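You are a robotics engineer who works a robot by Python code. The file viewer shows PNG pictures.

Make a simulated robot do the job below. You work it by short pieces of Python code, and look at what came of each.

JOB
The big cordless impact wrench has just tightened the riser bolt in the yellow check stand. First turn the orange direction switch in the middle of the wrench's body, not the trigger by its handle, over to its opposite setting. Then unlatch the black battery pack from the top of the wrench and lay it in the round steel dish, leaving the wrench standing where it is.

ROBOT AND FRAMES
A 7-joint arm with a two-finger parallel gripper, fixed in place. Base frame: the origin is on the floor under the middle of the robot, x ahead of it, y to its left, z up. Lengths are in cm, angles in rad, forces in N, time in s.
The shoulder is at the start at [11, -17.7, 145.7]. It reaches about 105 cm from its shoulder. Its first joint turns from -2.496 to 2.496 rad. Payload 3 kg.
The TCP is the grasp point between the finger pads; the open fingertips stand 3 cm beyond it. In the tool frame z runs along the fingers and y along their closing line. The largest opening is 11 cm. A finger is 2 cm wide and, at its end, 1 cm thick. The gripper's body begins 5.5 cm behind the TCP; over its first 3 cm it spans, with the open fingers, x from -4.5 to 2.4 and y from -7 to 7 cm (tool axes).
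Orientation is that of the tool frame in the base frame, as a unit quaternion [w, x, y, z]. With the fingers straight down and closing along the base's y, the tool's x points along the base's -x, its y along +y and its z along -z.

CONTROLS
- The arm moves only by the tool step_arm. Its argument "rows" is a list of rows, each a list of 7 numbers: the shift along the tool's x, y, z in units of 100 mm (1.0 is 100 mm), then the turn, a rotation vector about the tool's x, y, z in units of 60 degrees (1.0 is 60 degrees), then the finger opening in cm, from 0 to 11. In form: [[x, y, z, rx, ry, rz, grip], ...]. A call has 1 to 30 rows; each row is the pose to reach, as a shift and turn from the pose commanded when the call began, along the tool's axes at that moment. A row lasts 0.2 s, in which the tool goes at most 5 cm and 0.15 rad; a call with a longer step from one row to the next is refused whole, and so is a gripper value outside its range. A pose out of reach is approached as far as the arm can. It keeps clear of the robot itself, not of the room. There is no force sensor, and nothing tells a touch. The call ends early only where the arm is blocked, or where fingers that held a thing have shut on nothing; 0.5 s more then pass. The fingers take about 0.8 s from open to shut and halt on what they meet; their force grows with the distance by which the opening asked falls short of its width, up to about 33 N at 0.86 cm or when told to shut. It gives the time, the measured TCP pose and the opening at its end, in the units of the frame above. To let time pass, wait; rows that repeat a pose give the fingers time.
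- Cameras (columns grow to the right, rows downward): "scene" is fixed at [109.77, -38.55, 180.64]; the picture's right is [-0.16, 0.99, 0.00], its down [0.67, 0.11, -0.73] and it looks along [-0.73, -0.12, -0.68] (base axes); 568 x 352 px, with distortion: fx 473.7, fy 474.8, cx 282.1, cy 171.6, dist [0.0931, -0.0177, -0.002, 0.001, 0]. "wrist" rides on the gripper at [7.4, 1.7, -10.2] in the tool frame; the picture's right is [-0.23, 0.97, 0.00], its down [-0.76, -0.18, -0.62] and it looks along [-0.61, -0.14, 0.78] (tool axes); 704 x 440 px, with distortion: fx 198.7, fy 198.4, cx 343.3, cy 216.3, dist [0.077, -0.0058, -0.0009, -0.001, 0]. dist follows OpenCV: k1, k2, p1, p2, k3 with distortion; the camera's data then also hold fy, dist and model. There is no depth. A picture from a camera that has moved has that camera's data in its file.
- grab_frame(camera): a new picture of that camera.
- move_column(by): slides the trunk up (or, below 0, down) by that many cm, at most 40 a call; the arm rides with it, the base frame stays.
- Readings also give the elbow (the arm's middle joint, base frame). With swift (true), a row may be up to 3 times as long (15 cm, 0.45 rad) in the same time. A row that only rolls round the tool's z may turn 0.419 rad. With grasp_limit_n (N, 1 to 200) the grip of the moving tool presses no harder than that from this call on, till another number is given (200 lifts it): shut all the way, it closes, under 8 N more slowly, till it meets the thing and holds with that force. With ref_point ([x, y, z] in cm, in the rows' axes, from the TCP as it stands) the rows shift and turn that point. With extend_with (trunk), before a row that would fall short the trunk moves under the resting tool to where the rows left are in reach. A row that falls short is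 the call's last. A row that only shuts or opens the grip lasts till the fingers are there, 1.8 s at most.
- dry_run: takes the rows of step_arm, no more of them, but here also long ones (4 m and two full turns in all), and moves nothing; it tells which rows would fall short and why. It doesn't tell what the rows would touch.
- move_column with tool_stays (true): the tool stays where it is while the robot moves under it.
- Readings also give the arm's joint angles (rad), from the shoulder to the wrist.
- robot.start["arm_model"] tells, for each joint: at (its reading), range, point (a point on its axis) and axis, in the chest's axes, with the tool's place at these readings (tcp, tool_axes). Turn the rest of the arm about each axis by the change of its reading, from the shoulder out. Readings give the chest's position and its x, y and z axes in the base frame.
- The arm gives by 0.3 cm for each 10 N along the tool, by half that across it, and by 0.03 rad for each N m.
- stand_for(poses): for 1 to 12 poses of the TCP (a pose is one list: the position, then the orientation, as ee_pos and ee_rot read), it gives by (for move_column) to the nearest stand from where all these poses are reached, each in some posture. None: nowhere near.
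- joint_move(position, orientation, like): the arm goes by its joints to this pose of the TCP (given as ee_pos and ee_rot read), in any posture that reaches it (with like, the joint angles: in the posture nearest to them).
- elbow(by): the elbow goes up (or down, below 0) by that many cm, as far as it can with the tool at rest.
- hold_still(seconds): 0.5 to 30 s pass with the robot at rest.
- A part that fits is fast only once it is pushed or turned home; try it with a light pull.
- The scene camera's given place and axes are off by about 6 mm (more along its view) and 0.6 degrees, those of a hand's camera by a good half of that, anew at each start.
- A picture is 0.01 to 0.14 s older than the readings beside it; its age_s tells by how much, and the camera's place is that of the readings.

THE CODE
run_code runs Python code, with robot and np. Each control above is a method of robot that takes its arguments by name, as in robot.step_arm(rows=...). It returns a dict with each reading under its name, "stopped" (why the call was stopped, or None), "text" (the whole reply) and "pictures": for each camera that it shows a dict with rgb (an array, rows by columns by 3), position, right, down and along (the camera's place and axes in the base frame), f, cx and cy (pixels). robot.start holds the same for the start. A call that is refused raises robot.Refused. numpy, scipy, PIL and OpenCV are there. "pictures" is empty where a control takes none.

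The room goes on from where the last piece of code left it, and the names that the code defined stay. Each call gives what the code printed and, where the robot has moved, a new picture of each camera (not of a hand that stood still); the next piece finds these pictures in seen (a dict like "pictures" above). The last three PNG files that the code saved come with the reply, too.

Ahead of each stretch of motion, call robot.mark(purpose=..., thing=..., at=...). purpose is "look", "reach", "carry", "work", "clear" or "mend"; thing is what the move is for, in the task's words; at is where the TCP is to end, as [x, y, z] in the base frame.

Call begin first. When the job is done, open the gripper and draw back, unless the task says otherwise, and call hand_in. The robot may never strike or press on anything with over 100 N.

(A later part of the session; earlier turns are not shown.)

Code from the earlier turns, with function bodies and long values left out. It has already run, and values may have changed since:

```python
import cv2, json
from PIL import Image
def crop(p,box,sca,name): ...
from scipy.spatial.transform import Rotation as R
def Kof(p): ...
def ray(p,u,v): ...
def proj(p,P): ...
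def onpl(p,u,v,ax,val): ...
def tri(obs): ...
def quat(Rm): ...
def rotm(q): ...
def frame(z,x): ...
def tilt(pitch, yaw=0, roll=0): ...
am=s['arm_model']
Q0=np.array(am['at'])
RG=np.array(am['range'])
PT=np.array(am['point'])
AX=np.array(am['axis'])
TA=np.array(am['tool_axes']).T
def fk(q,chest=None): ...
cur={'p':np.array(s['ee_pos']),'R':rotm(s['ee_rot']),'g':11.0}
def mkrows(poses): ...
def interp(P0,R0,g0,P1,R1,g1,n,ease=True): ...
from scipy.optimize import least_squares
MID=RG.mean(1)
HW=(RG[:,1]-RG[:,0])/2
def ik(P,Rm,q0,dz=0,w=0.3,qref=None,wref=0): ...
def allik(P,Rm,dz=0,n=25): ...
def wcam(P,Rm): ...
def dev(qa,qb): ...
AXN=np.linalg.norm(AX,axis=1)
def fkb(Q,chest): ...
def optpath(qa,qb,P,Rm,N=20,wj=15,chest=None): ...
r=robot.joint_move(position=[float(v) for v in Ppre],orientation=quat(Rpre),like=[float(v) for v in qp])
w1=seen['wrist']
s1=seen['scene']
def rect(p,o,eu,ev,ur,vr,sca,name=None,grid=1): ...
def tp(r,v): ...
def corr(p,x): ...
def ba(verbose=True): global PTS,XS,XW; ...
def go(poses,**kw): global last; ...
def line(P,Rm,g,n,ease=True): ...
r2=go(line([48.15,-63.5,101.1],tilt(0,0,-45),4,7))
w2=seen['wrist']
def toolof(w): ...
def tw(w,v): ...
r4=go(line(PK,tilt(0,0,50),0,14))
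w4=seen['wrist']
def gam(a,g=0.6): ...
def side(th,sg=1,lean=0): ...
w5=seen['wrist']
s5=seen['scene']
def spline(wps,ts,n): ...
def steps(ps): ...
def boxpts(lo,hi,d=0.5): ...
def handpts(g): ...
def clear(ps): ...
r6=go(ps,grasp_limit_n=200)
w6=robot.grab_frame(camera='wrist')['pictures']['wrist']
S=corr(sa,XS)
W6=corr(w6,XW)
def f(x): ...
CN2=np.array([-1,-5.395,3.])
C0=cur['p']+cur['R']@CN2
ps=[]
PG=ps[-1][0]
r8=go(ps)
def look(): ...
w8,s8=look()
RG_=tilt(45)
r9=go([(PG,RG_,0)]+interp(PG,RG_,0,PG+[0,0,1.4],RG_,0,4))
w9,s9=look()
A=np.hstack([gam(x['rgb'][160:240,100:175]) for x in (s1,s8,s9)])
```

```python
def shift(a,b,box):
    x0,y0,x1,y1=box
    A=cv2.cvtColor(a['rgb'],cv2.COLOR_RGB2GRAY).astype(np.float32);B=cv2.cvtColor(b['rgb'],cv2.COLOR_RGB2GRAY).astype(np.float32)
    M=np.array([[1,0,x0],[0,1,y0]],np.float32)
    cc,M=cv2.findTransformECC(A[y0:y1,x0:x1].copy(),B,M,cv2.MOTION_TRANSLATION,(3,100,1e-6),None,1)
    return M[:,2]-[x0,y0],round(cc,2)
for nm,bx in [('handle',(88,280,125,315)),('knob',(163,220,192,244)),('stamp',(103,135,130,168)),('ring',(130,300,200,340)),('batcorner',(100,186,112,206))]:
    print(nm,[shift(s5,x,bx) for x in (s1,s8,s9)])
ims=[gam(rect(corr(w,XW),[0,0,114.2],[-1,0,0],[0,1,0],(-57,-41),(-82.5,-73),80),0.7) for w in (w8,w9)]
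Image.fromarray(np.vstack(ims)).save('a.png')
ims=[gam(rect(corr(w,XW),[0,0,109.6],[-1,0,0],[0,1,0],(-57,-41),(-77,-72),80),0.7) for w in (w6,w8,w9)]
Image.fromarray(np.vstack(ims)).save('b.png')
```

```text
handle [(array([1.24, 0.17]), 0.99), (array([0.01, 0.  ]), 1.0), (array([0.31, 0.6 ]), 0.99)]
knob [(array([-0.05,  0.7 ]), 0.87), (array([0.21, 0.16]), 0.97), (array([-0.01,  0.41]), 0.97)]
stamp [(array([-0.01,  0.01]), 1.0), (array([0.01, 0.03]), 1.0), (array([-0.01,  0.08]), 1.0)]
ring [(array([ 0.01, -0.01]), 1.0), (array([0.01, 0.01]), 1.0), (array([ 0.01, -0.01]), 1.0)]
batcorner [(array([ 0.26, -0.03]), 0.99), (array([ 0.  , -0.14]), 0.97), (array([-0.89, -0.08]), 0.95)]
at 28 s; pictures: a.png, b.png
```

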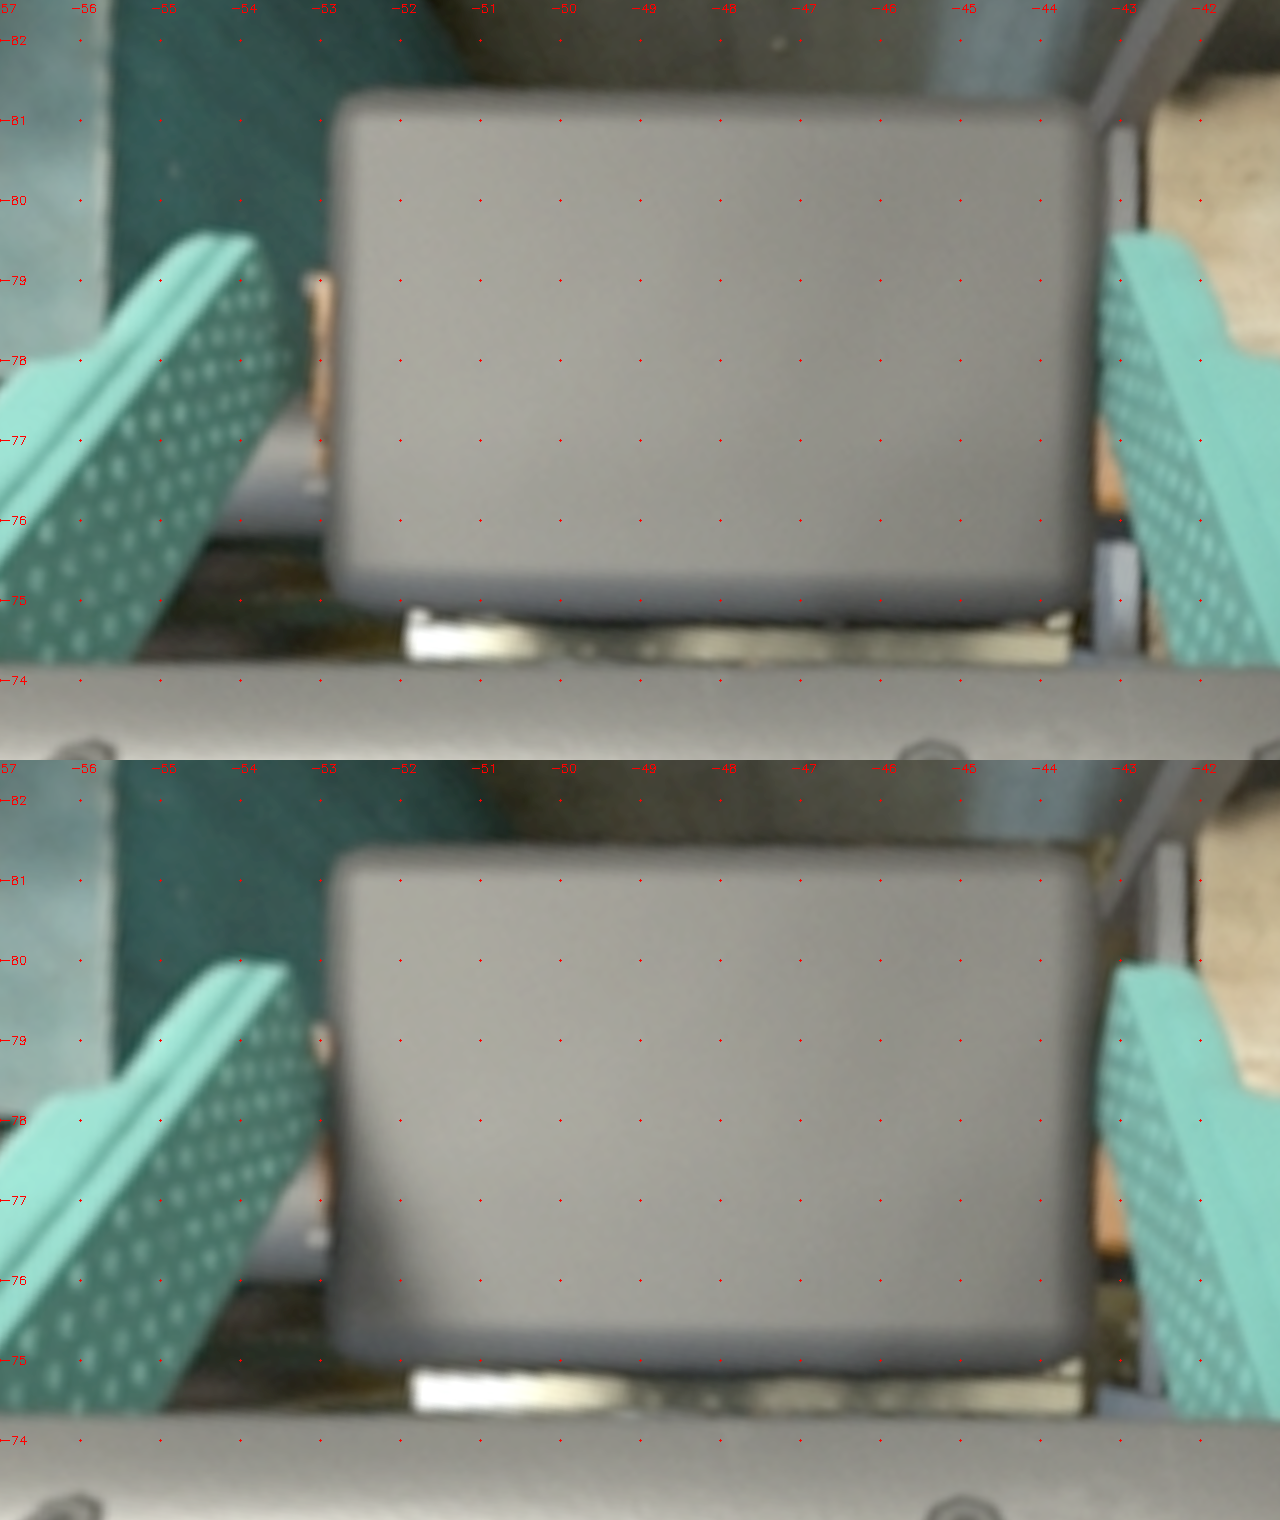

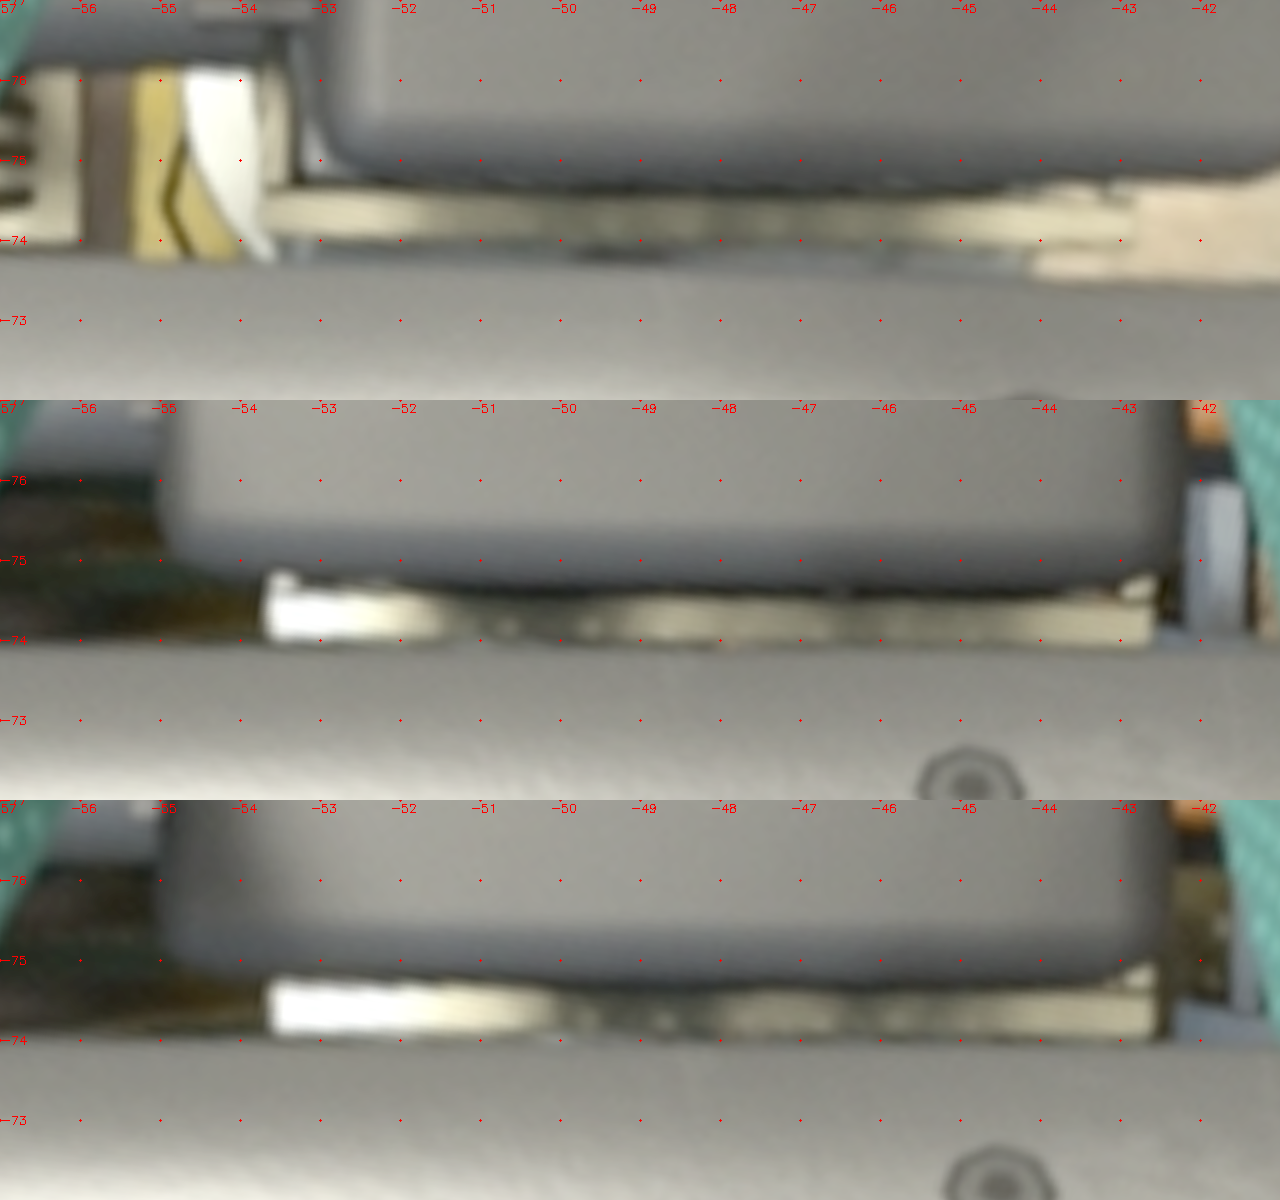

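```python
U=AX/AXN[:,None];NS=[1,3,2,4,1,3,1]
def rot(i,a): return R.from_rotvec(U[i]*a).as_matrix()
d=U[0].copy();SUB=[(0,PT[0])];prev=PT[0]
for i in range(1,7):
    if NS[i]==1: SUB.append((i,PT[i]));prev=PT[i];print('roll check',d,U[i]);continue
    ds=[rot(i,Q0[i]*k)@d for k in range(NS[i]+1)]
    A=np.stack([ds[0],np.sum(ds[1:-1],0)],1);x,res,_,_=np.linalg.lstsq(A,PT[i]-prev,rcond=None);print(i,x,res)
    p=prev+x[0]*ds[0];SUB.append((i,p))
    for k in range(1,NS[i]): p=p+x[1]*ds[k];SUB.append((i,p))
    prev=PT[i];d=ds[-1]
CH=np.array([0.15,-0.3,137.0])
def fkb(Q,chest=CH,allp=False):
    Q=np.atleast_2d(Q);n=len(Q);Rm=np.tile(np.eye(3),(n,1,1));t=np.zeros((n,3));pts=[]
    Rs=[R.from_rotvec(U[i][None]*(Q[:,i]-Q0[i])[:,None]).as_matrix() for i in range(7)]
    for i,p in SUB:
        if allp: pts.append(Rm@p+t+chest)
        t=np.einsum('nij,nj->ni',Rm,p-Rs[i]@p)+t;Rm=Rm@Rs[i]
    o=(Rm@np.array(am['tcp'])+t+chest,Rm@TA)
    return o+(np.stack(pts,1),) if allp else o
def fk(q,chest=None):
    a,b,c=fkb(np.array(q),CH if chest is None else np.array(chest),True);return a[0],b[0],c[0]
for rr in (r,r2,r4,r6,r8): print(fk(rr['joint angles'])[0]-rr['ee_pos'],np.degrees(R.from_matrix(fk(rr['joint angles'])[1].T@rotm(rr['ee_rot'])).as_rotvec()))
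for th in (15,30,45):
    Rm=side(th);P=np.array([48.1,-78,112.8])-Rm[:,2]*1.5
    for q in allik(P,Rm,0,14): print(th,q,np.abs((q-MID)/HW).max().round(2))
```

```text
1 [8.51 6.52] [0.]
2 [6.52 6.51] [0.]
3 [6.53 6.51] [0.]
roll check [0.82 0.35 0.46] [0.82 0.35 0.45]
5 [5.9  6.52] [0.]
roll check [ 0. -0. -1.] [ 0. -0. -1.]
[-0.28  0.17  0.  ] [ 0.1  -0.18 -0.14]
[-0.32  0.01  0.15] [ 0.05 -0.16 -0.15]
[-0.28  0.14  0.11] [-0.17 -0.16 -0.13]
[-0.32  0.14  0.38] [-0.03 -0.34 -0.37]
[-0.24  0.21  0.45] [-0.07 -0.32  0.04]
15 [ 1.51  0.56 -0.27  0.06  0.27 -0.59  2.23] 0.86
15 [ 0.81  0.52  0.22  0.13 -2.86  0.66 -1.12] 1.0
15 [ 1.54  0.59 -0.28  0.02 -2.82  0.55 -0.92] 0.99
30 [ 1.76  0.5  -0.37  0.12  0.39 -0.56  2.23] 0.83
30 [ 1.83  0.55 -0.42  0.05 -2.65  0.51 -0.94] 0.93
30 [ 0.75  0.46  0.35  0.18 -2.45  0.65 -1.11] 0.96
45 [ 1.81  0.42 -0.37  0.19  0.49 -0.57  2.16] 0.83
45 [-1.33 -0.42  0.37 -0.19  0.49  0.57 -0.98] 0.99
45 [ 0.89  0.4   0.34  0.22  1.08 -0.61  2.1 ] 0.9
45 [ 0.9   0.4   0.33  0.22 -2.07  0.61 -1.04] 0.9
at 28 s; pictures: none, as the robot has not moved
```

```python
print('charger knob',tri([(corr(w2,XW),466,146),(corr(w1,XW),440,158),(S,73,91)]))
print('panel',tri([(corr(w5,XW),39,150),(corr(w4,XW),7,160)]),tri([(corr(w5,XW),112,128),(corr(w4,XW),97,134)]))
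print('panel low',tri([(corr(w8,XW),123,148),(corr(w1,XW),208,19)]), 'cab corner',tri([(corr(w8,XW),227,68),(W6,159,38),(corr(w2,XW),220,90)]))
qa=np.array(r9['joint angles'])
P_up=np.array([48.2,-75.5,121.]);qa,e=ik(P_up,tilt(45),qa,w=0.05,qref=qa,wref=0.5);print(qa,e)
def optpath(qa,qb,P,Rm,N=22,wj=12,zmin=121):
    def f(x):
        Q=np.vstack([qa,x.reshape(N,7)]);p,r_,pts=fkb(Q,CH,True)
        dr=R.from_matrix(np.transpose(r_[:-1],(0,2,1))@r_[1:]).as_rotvec()
        body=p-8*r_[:,:,2]
        def dist(X): return np.linalg.norm(np.maximum(0,np.maximum(np.array([42,-83,90])-X,X-[55,-72,114.5])),axis=-1)
        col=np.concatenate([np.maximum(0,6.5+2*np.sin(np.linspace(0,np.pi,N+1))-dist(p)),np.maximum(0,11.5-dist(body)),np.maximum(0,10-dist(pts[:,8:])).ravel()])
        return np.concatenate([np.diff(p,axis=0).ravel(),25*dr.ravel(),wj*(np.diff(Q,axis=0)*AXN).ravel(),30*(p[-1]-P),1000*R.from_matrix(Rm.T@r_[-1]).as_rotvec(),1.5*(((Q-MID)/HW)**5).ravel(),5*(Q[-1]-qb),5*col])
    x0=np.clip(np.linspace(qa,qb,N+1)[1:],RG[:,0]+.01,RG[:,1]-.01).ravel()
    o=least_squares(f,x0,bounds=(np.tile(RG[:,0],N),np.tile(RG[:,1],N)),max_nfev=50)
    Q=o.x.reshape(N,7);return Q,*fkb(Q)
cands={}
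for th,sg,q0 in [(30,-1,[1.76,.5,-.37,.12,.39,-.56,-.9]),(45,1,[1.81,.42,-.37,.19,.49,-.57,2.16]),(45,-1,[.89,.4,.34,.22,1.08,-.61,-1.04]),(40,1,[1.83,.55,-.42,.05,-2.65,.51,-.94])]:
    Rm=side(th,sg);P=np.array([48.1,-78,112.8])-Rm[:,2]*1.5+[0,0,7]
    qb,e=ik(P,Rm,np.array(q0));Q,p,r_=optpath(qa,qb,P,Rm);cands[(th,sg)]=(Q,p,r_)
    print(th,sg,e,'len',np.linalg.norm(np.diff(p,axis=0),axis=1).sum(),'direct',np.array(dev(qa,qb)))
    for i in range(1,22,2): print('  ',Q[i],p[i],r_[i][:,2])
    print(robot.dry_run(rows=mkrows([(P_up,tilt(45),11)]+[(p[i],r_[i],9) for i in range(22)]+[(P-[0,0,7],Rm,9)]))['text'])
```

```text
charger knob (array([  12.67, -109.46,  108.92]), [0.12, 0.16, 0.18])
panel (array([ 82.41, -95.41, 147.47]), [0.05, 0.05]) (array([  91.4 , -122.69,  156.9 ]), [0.02, 0.02])
panel low (array([ 72.84, -89.97, 107.05]), [1.01, 1.01]) cab corner (array([  77.84, -126.47,   80.  ]), [0.08, 0.08, 0.04])
[ 1.26  0.35 -0.48  0.34  2.    0.59  0.36] 0.001283286912023428
30 -1 0.00273561147800515 len 30.205371901097752 direct [ 39.36  98.02 -84.55 120.88]
   [ 1.28  0.34 -0.5   0.3   1.86  0.49  0.22] [ 50.28 -78.46 122.36] [-0.02 -0.86 -0.51]
   [ 1.34  0.33 -0.51  0.26  1.72  0.38  0.1 ] [ 52.45 -81.17 123.92] [ 0.03 -0.96 -0.28]
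   [ 1.44  0.32 -0.52  0.22  1.59  0.27 -0.01] [ 54.45 -83.57 125.52] [ 0.15 -0.99 -0.06]
   [ 1.58  0.32 -0.53  0.18  1.46  0.16 -0.1 ] [ 56.08 -85.47 127.05] [ 0.32 -0.94  0.12]
   [ 1.74  0.34 -0.54  0.14  1.34  0.04 -0.18] [ 57.03 -86.48 128.56] [ 0.54 -0.82  0.22]
   [ 1.86  0.38 -0.52  0.11  1.22 -0.08 -0.24] [ 56.79 -86.51 128.34] [ 0.75 -0.63  0.2 ]
   [ 1.91  0.41 -0.48  0.1   1.12 -0.2  -0.33] [ 55.57 -85.51 126.64] [ 0.9  -0.43  0.06]
   [ 1.92  0.46 -0.44  0.09  1.02 -0.3  -0.43] [ 53.84 -83.8  125.01] [ 0.96 -0.25 -0.16]
   [ 1.89  0.5  -0.4   0.08  0.9  -0.4  -0.56] [ 51.81 -81.81 123.48] [ 0.9  -0.11 -0.42]
   [ 1.85  0.55 -0.38  0.07  0.76 -0.48 -0.71] [ 49.62 -79.83 122.13] [ 0.75 -0.02 -0.67]
   [ 1.78  0.59 -0.37  0.06  0.58 -0.55 -0.89] [ 47.35 -78.   121.1 ] [ 0.5  -0.   -0.87]
would fall short: row 18 (row 18: joint 7 at its end (1 is at the shoulder); short by 1.0 cm and 3.752 rad; another posture of the arm reaches the last pose; with extend_with the robot looks for a place from which the rows are in reach)
45 1 0.00369867094424045 len 32.31539004548228 direct [ 37.04  89.84 -85.56 120.74]
   [ 1.36  0.35 -0.51  0.29  2.01  0.5   0.47] [ 51.04 -79.26 121.85] [ 0.05 -0.82 -0.57]
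   [ 1.47  0.37 -0.53  0.23  2.    0.41  0.6 ] [ 53.66 -82.65 122.84] [ 0.13 -0.9  -0.42]
   [ 1.58  0.39 -0.55  0.17  1.95  0.31  0.76] [ 55.74 -85.59 123.89] [ 0.23 -0.94 -0.27]
   [ 1.7   0.42 -0.56  0.1   1.87  0.21  0.95] [ 57.06 -87.88 125.02] [ 0.36 -0.93 -0.12]
   [ 1.8   0.46 -0.56  0.05  1.73  0.11  1.18] [ 57.4  -89.35 125.84] [ 0.52 -0.85 -0.02]
   [ 1.89  0.49 -0.54  0.01  1.54  0.    1.44] [ 56.72 -89.77 125.92] [ 0.69 -0.73 -0.  ]
   [ 1.94  0.52 -0.52 -0.    1.32 -0.1   1.67] [ 55.31 -89.   125.23] [ 0.82 -0.57 -0.08]
   [ 1.97  0.53 -0.49  0.01  1.12 -0.2   1.85] [ 53.51 -87.18 124.15] [ 0.88 -0.41 -0.22]
   [ 1.99  0.54 -0.48  0.02  0.96 -0.3   1.99] [ 51.49 -84.61 122.92] [ 0.88 -0.26 -0.39]
   [ 2.    0.55 -0.47  0.04  0.84 -0.39  2.09] [ 49.33 -81.51 121.82] [ 0.82 -0.13 -0.56]
   [ 2.    0.56 -0.47  0.06  0.75 -0.48  2.17] [ 47.03 -78.01 120.86] [ 0.71 -0.   -0.71]
every row is in reach
45 -1 0.0032178161257375593 len 29.212269636872474 direct [ 34.1   84.6  -85.6  120.74]
   [ 1.2   0.33 -0.46  0.33  1.81  0.48  0.21] [ 49.42 -77.65 122.97] [-0.05 -0.88 -0.47]
   [ 1.19  0.3  -0.44  0.31  1.66  0.37  0.1 ] [ 50.7  -79.44 125.19] [-0.03 -0.98 -0.19]
   [ 1.21  0.28 -0.42  0.3   1.52  0.25  0.01] [ 51.87 -80.93 127.47] [ 0.06 -0.99  0.08]
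   [ 1.28  0.26 -0.38  0.3   1.4   0.12 -0.05] [ 52.84 -82.07 129.76] [ 0.22 -0.92  0.31]
   [ 1.36  0.27 -0.35  0.29  1.29 -0.   -0.1 ] [ 53.51 -82.81 132.11] [ 0.43 -0.78  0.45]
   [ 1.45  0.29 -0.3   0.28  1.21 -0.13 -0.14] [ 53.41 -83.12 132.97] [ 0.66 -0.6   0.44]
   [ 1.5   0.3  -0.23  0.28  1.2  -0.25 -0.24] [ 52.7  -82.51 130.49] [ 0.85 -0.43  0.31]
   [ 1.51  0.33 -0.17  0.27  1.16 -0.37 -0.36] [ 51.66 -81.51 127.98] [ 0.96 -0.27  0.09]
   [ 1.49  0.37 -0.11  0.27  1.1  -0.47 -0.5 ] [ 50.35 -80.35 125.49] [ 0.97 -0.14 -0.18]
   [ 1.43  0.4  -0.05  0.26  1.   -0.56 -0.66] [ 48.81 -79.17 123.07] [ 0.89 -0.04 -0.46]
   [ 1.33  0.43  0.    0.26  0.83 -0.65 -0.86] [ 47.04 -78.   120.87] [ 0.71 -0.   -0.71]
would fall short: row 18 (row 18: joint 7 at its end (1 is at the shoulder); short by 1.0 cm and 3.822 rad; another posture of the arm reaches the last pose; with extend_with the robot looks for a place from which the rows are in reach)
40 1 0.0048258431708832795 len 64.69821340641703 direct [ 49.99 146.62 -78.44 120.83]
   [ 1.1   0.36 -0.45  0.3   1.53  0.61  0.33] [ 45.07 -72.13 125.01] [-0.39 -0.77 -0.51]
   [ 1.01  0.36 -0.41  0.26  1.13  0.62  0.3 ] [ 42.07 -68.2  129.33] [-0.68 -0.71 -0.18]
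   [ 0.99  0.34 -0.37  0.22  0.75  0.64  0.23] [ 39.67 -64.2  133.72] [-0.83 -0.52  0.21]
   [ 1.06  0.33 -0.33  0.19  0.37  0.65  0.12] [ 38.37 -60.44 137.9 ] [-0.8  -0.21  0.57]
   [ 1.19  0.33 -0.29  0.17 -0.02  0.66  0.  ] [ 38.39 -57.25 141.52] [-0.58  0.18  0.79]
   [ 1.37  0.34 -0.28  0.17 -0.42  0.65 -0.11] [ 39.62 -54.97 144.36] [-0.23  0.53  0.81]
   [ 1.55  0.38 -0.23  0.16 -0.81  0.67 -0.24] [ 41.1  -57.07 141.38] [0.24 0.74 0.62]
   [ 1.68  0.41 -0.22  0.15 -1.21  0.68 -0.42] [ 43.12 -60.7  136.47] [0.61 0.74 0.28]
   [ 1.74  0.45 -0.22  0.16 -1.63  0.67 -0.59] [ 44.83 -65.7  131.16] [ 0.79  0.59 -0.14]
   [ 1.75  0.47 -0.25  0.18 -2.08  0.65 -0.74] [ 46.18 -71.67 125.91] [ 0.79  0.33 -0.51]
   [ 1.69  0.47 -0.29  0.19 -2.58  0.61 -0.86] [ 47.14 -78.   120.95] [ 0.64  0.   -0.77]
would fall short: row 14, 15, 16, 17, 18, 19, 20, 21, 22, 23, 24 (row 14: joint 6 at its end (1 is at the shoulder); short by 1.2 cm and 5.55 rad; another posture of the arm reaches the last pose; with extend_with the robot looks for a place from which the rows are in reach)
at 28 s; pictures: scene, wrist
```

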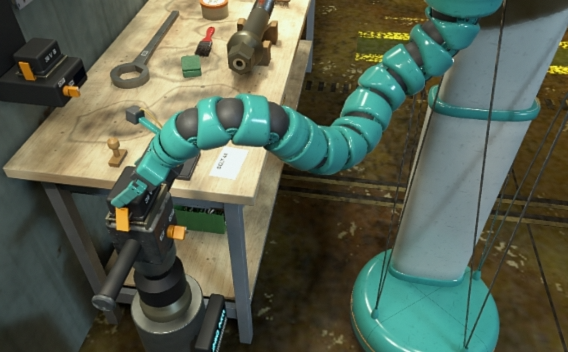

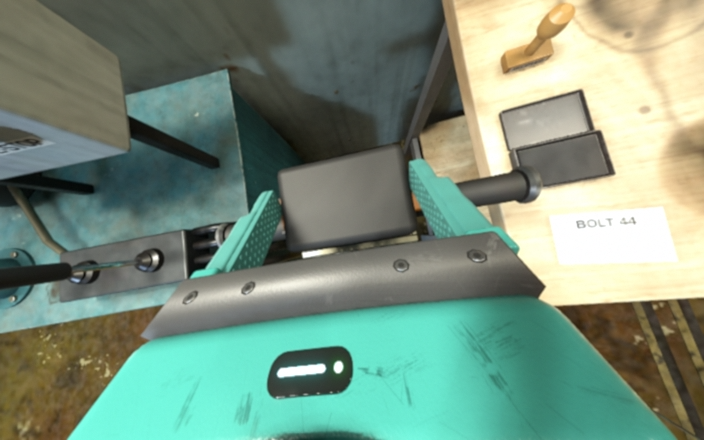

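```python
Q,p,r_=cands[(45,1)]
RB=side(45,1);PBg=np.array([48.05,-78.1,112.9])-RB[:,2]*1.2
ps=[(cur['p'],cur['R'],11)]+[(cur['p']+d_,cur['R'],11) for d_ in ([0,0,1.],[0,0.1,2.5],[0.2,0.1,3.9])]+[(p[i],r_[i],11 if i<14 else max(9,11-0.4*(i-13))) for i in range(21)]+[(PBg+[0,0,6.8],RB,9),(PBg+[0,0,5.5],RB,9)]
print(len(ps),steps(ps),clear(ps[3:]),PBg)
RD=R.from_euler('z',-100,degrees=True).as_matrix()@RB
print(robot.dry_run(rows=mkrows(ps+[(PBg,RB,9),(PBg+[0,0,6],RB,9)]))['text'])
sub=ps[3:]
for yw in (-60,-80,-100):
    RD=R.from_euler('z',yw,degrees=True).as_matrix()@RB;RM=R.from_euler('z',yw/2,degrees=True).as_matrix()@RB
    print(yw,robot.dry_run(rows=mkrows(sub+[(PBg,RB,9),(PBg+[0,0,5],RB,9),([22,-80,118],RM,9),([-5.5,-76,104],RD,9),([-5.5,-76,96.3],RD,9)]))['text'])
```

```text
27 (np.float64(2.3778000196454374), np.float64(0.11385534298153628)) {'bat': 2.26, 'lever': 4.39, 'body': 6.72, 'knob': 13.82, 'handle': 10.63} [ 47.2  -78.1  113.75]
every row is in reach
-60 every row is in reach
-80 every row is in reach
-100 every row is in reach
at 28 s; pictures: scene, wrist
```

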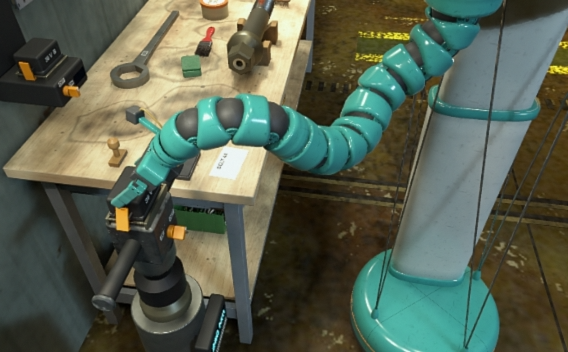

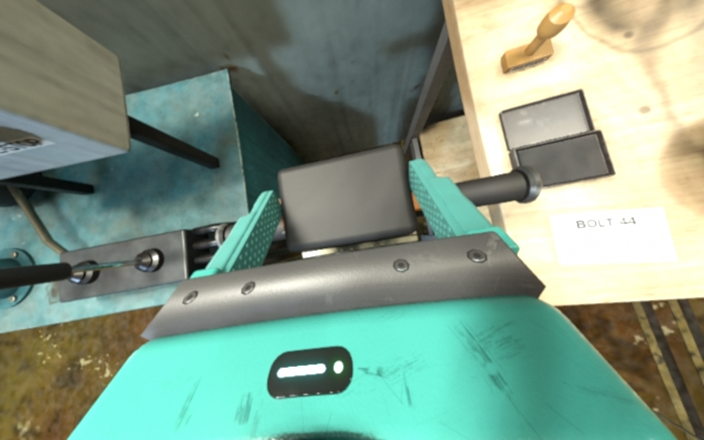

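```python
robot.mark(purpose="mend",thing="black battery pack",at=[float(v) for v in PBg+[0,0,5.5]])
r10=go(ps)
w10,s10=look()
Image.fromarray(gam(rect(corr(w10,XW),[0,0,114.2],[-1,0,0],[0,1,0],(-58,-41),(-85,-71),70),0.8)).save('a.png')
```

```text
time_s: 34.1
ee_pos: [47.3, -78.21, 119.25]
ee_rot: [0.001, 0.925, -0.003, 0.38]
gripper_width: 9.04
joint angles: [2.054, 0.627, -0.511, -0.016, 0.942, -0.422, 2.046]
elbow: [17.45, -60.42, 137.01]
joints allow a turn about the tool's z of: [1.047, -5.236]
trunk travel left (down, up): [-76.4, 12.6]
chest position: [0.05, -0.6, 137.15]
chest axes: [[1.0, 0.0001, -0.0006], [-0.0001, 1.0, 0.0038], [0.0006, -0.0038, 1.0]]
stopped None err [ 0.1  -0.11  0.  ] [-0.24 -0.33  0.27]
[ 47.3  -78.25 119.21]
at 34 s; pictures: scene, wrist, b.png, a.png
```

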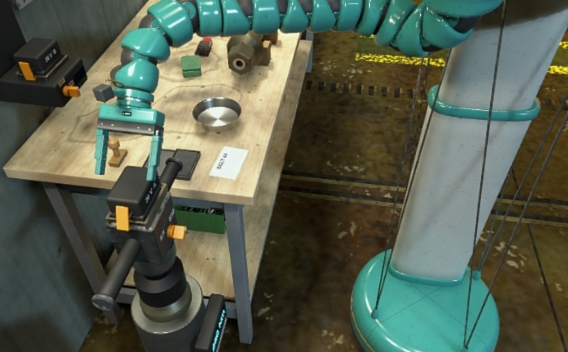

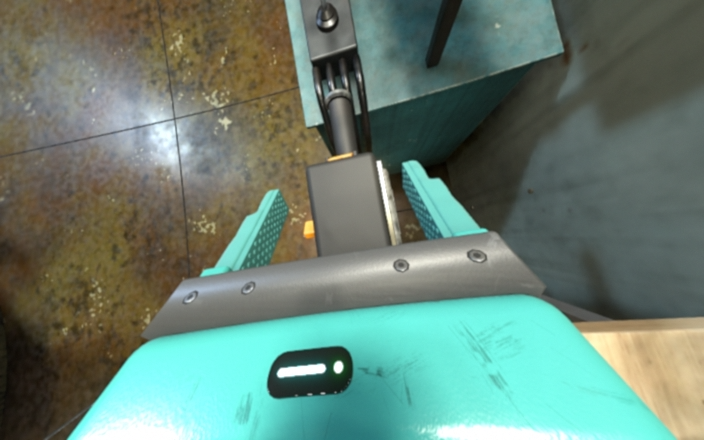

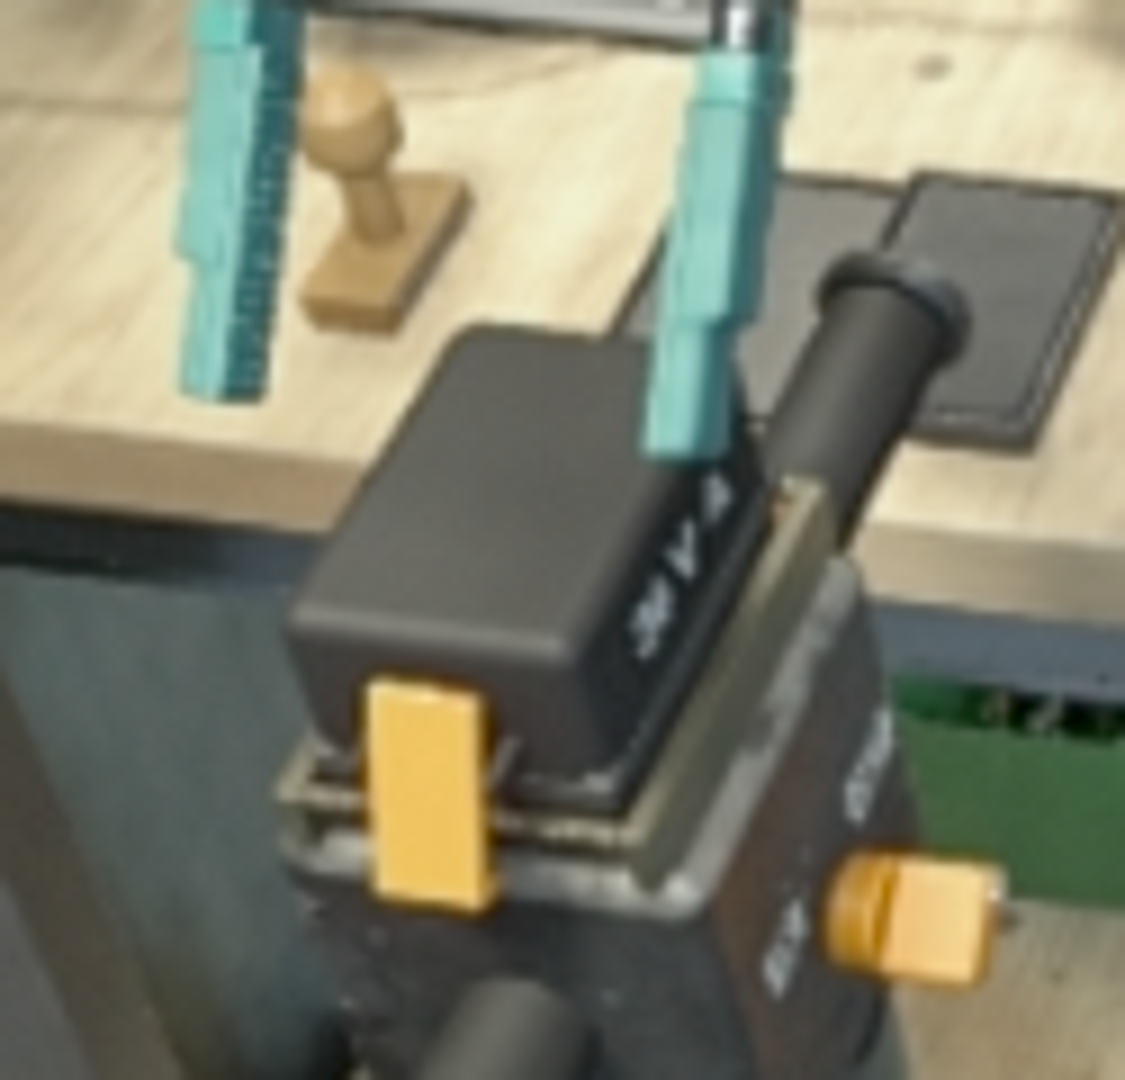

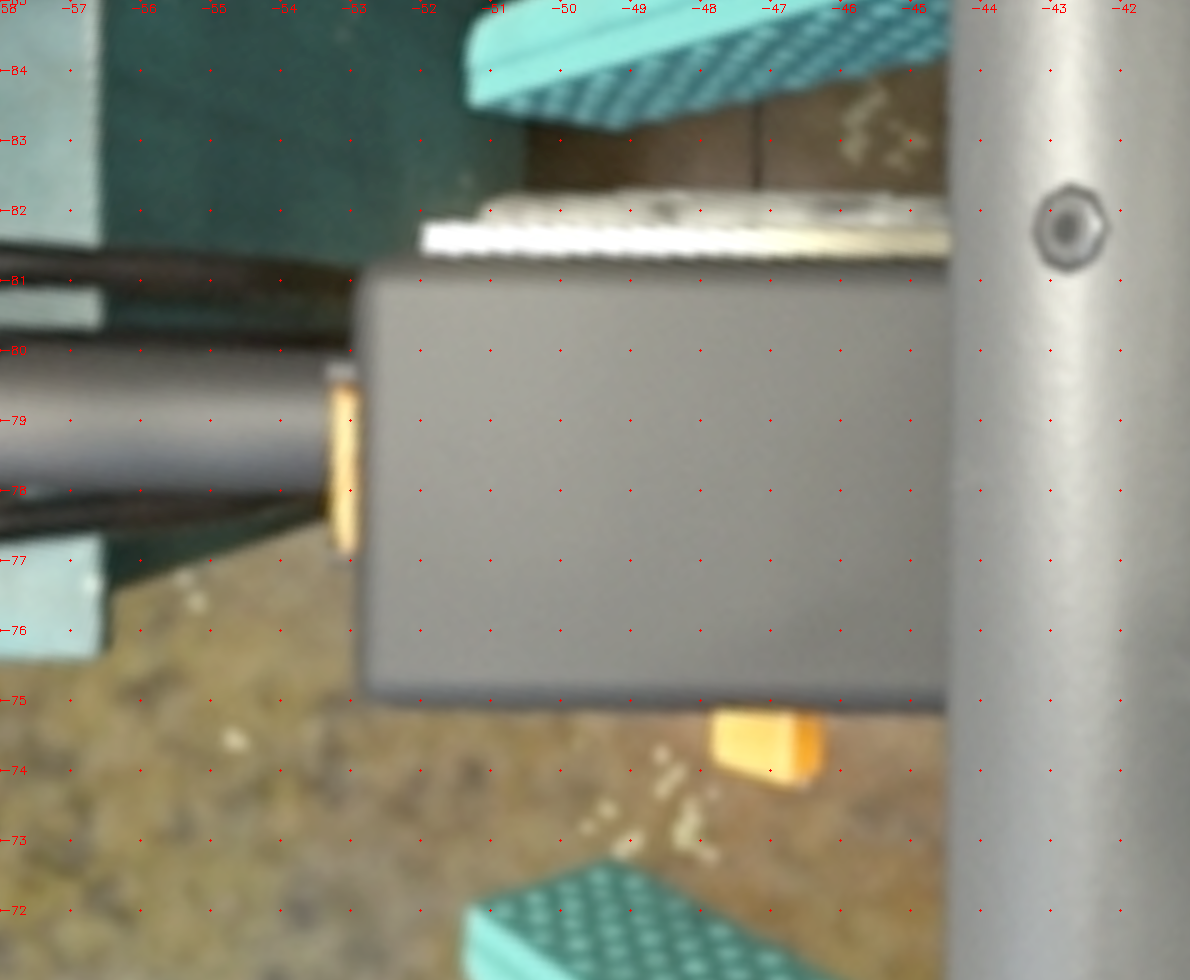

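```python
PBg=np.array([47.2,-77.99,113.75]);RB=R.from_euler('z',-0.4,degrees=True).as_matrix()@side(45,1)
robot.mark(purpose="reach",thing="black battery pack",at=[float(v) for v in PBg])
r11=go(line(PBg,RB,8.4,5)+[(PBg,RB,0)])
w11=robot.grab_frame(camera='wrist')['pictures']['wrist']
if r11['stopped'] is None and 5.8<r11['gripper_width']<6.7 and np.linalg.norm(np.array(r11['ee_pos'])-PBg)<0.35:
    robot.mark(purpose="work",thing="black battery pack",at=[float(v) for v in PBg+[0,0,1.5]])
    r12=go(line(PBg+[0,0,1.5],RB,0,4))
w12,s12=look()
```

```text
time_s: 36.6
ee_pos: [47.17, -78.0, 113.95]
ee_rot: [-0.001, 0.924, 0.001, 0.382]
gripper_width: 6.77
joint angles: [2.054, 0.532, -0.511, 0.035, 0.696, -0.438, 2.073]
elbow: [17.38, -60.09, 130.46]
joints allow a turn about the tool's z of: [1.222, -5.061]
trunk travel left (down, up): [-76.4, 12.6]
chest position: [0.15, -0.43, 137.22]
chest axes: [[1.0, 0.0002, -0.0006], [-0.0002, 1.0, 0.0031], [0.0006, -0.0031, 1.0]]
stopped None err [-0.03 -0.01  0.2 ] [ 0.43 -0.08 -0.35]
[ 47.34 -78.06 113.8 ]
at 37 s; pictures: scene, wrist, a.png, b.png
```

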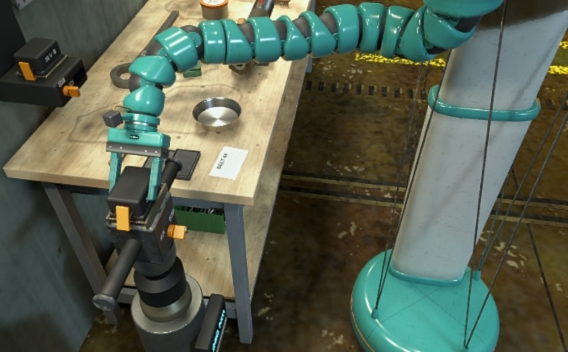

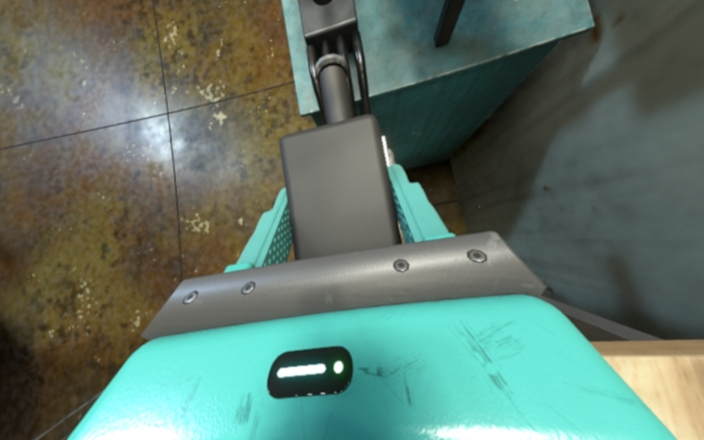

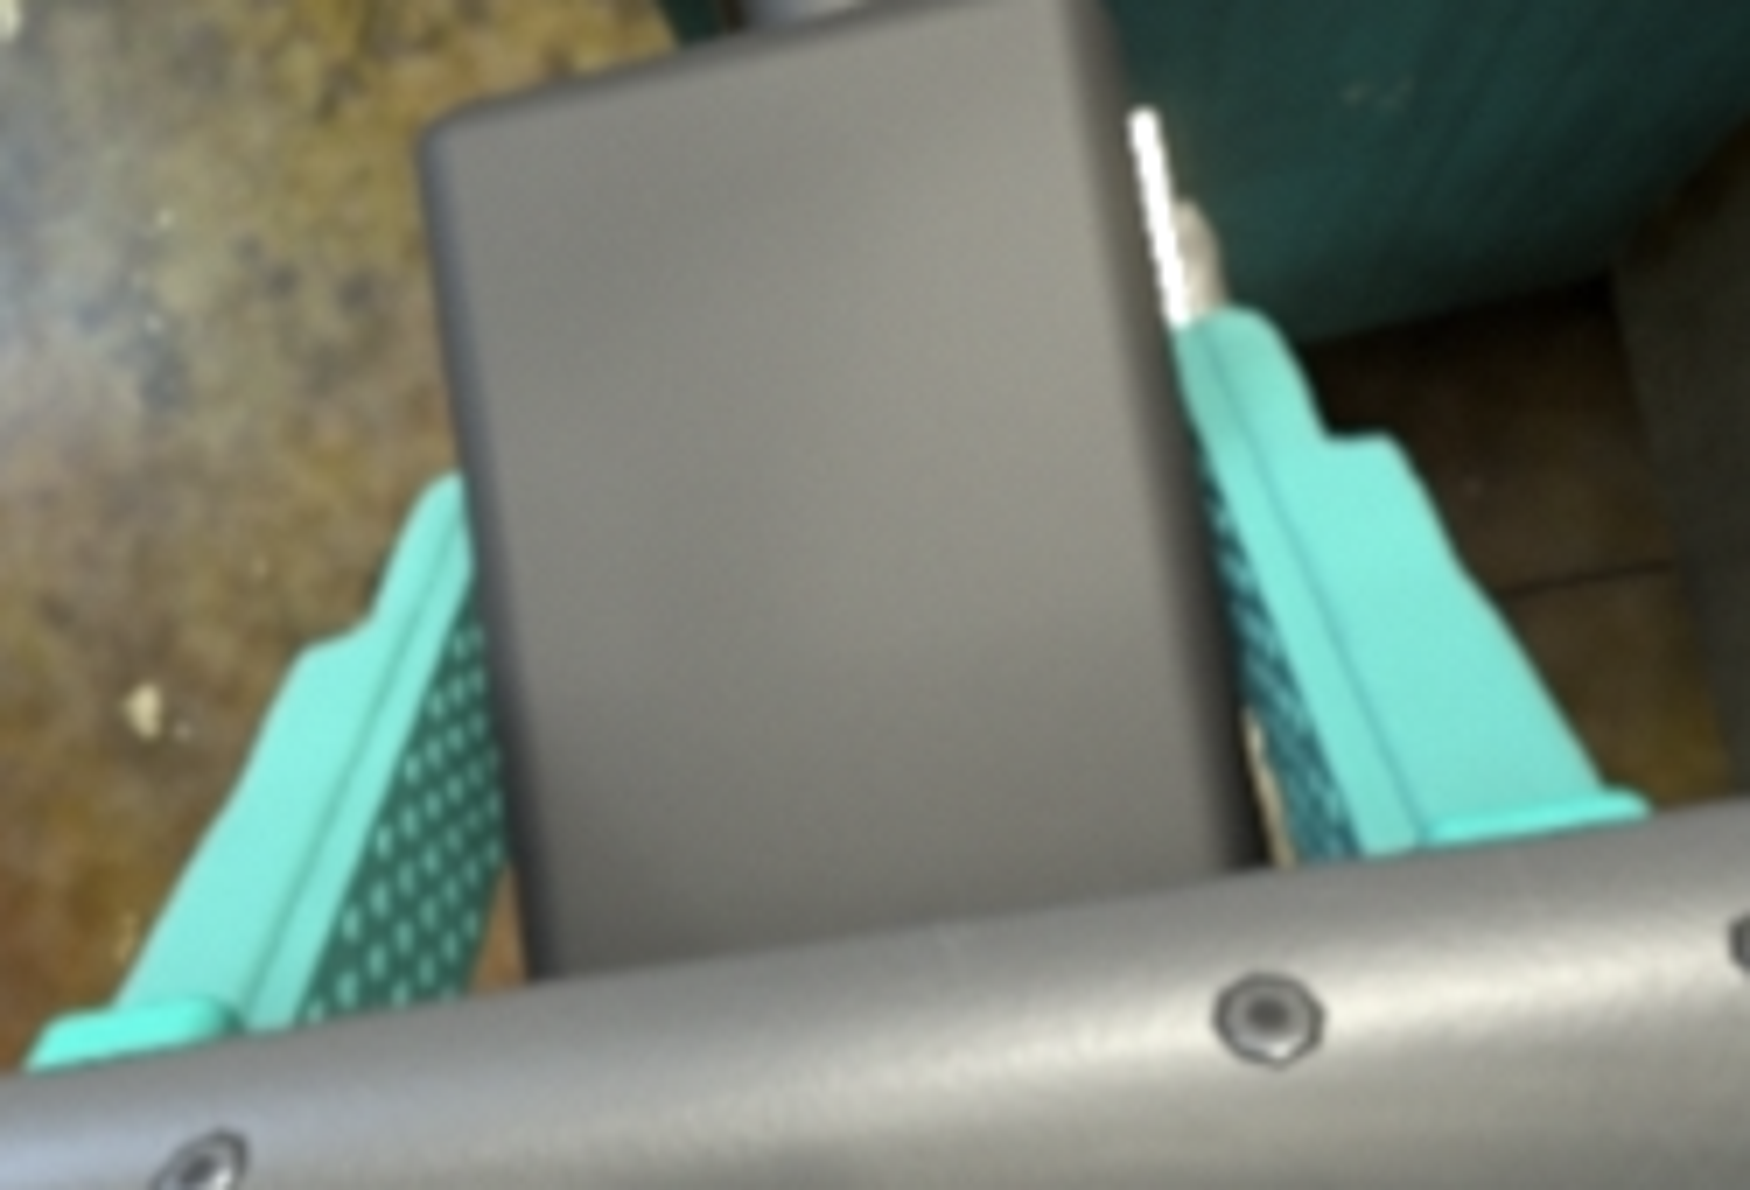

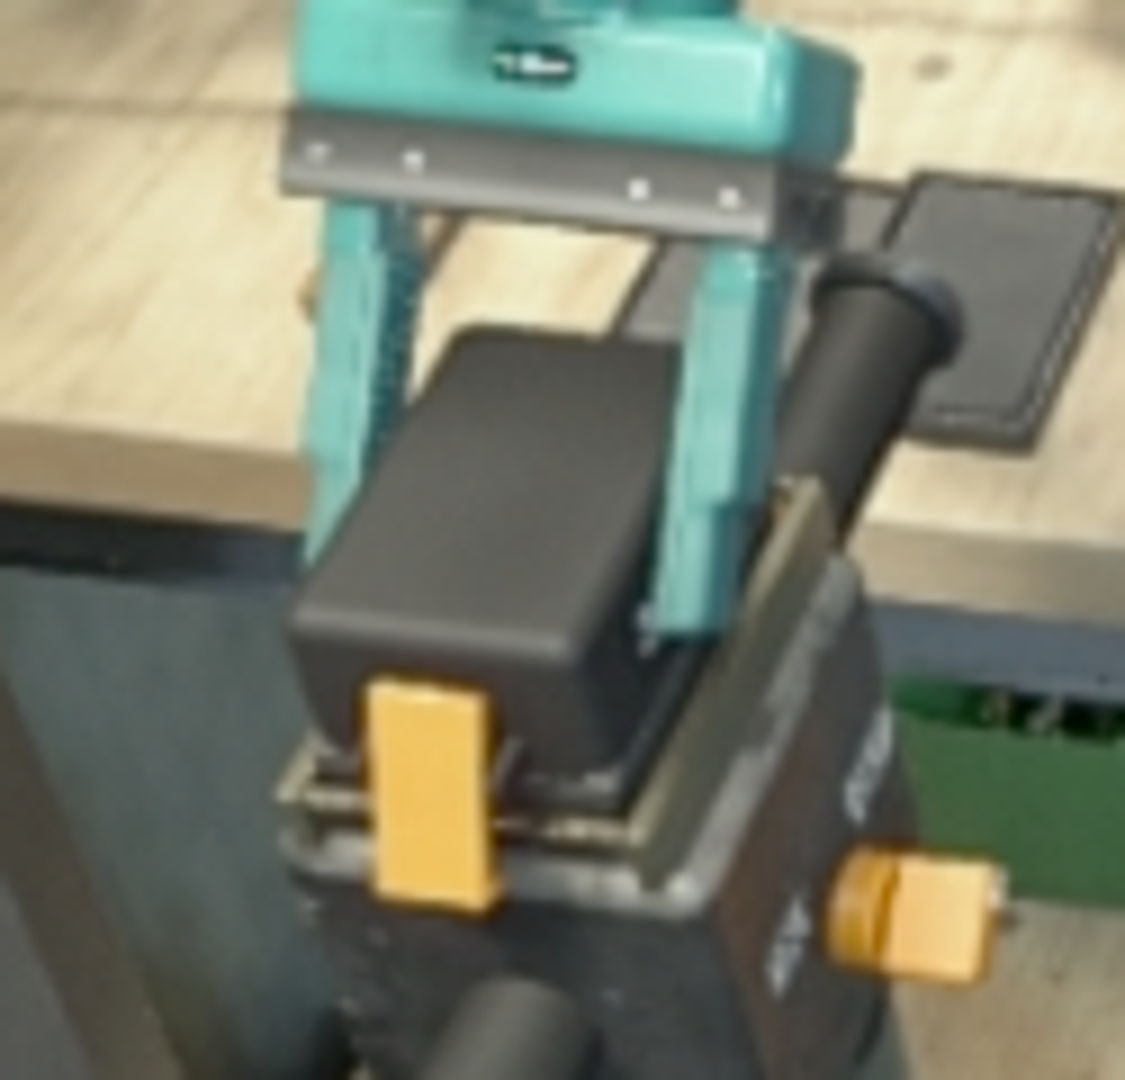

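```python
robot.mark(purpose="work",thing="black battery pack",at=[float(v) for v in PBg+[0,0,1.5]])
r13=go(line(PBg+[0,0,1.5],RB,0,4))
w13,s13=look()
for nm,bx in [('handle',(88,280,125,315)),('knob',(163,220,192,244))]: print(nm,shift(s12,s13,bx))
```

```text
time_s: 37.9
ee_pos: [47.18, -78.12, 115.26]
ee_rot: [0.001, 0.925, -0.004, 0.381]
gripper_width: 6.77
joint angles: [2.065, 0.541, -0.517, 0.04, 0.707, -0.443, 2.107]
elbow: [17.33, -60.02, 131.55]
joints allow a turn about the tool's z of: [1.047, -5.236]
trunk travel left (down, up): [-76.4, 12.6]
chest position: [0.08, -0.58, 137.16]
chest axes: [[1.0, 0.0001, -0.0011], [-0.0001, 1.0, 0.0043], [0.0011, -0.0043, 1.0]]
stopped None err [-0.02 -0.13  0.01] [ 0.   -0.23  0.1 ]
[ 47.21 -78.21 115.09]
handle (array([-0.34, -0.09]), 1.0)
knob (array([-0.05,  0.1 ]), 1.0)
at 38 s; pictures: scene, wrist, a.png, b.png
```

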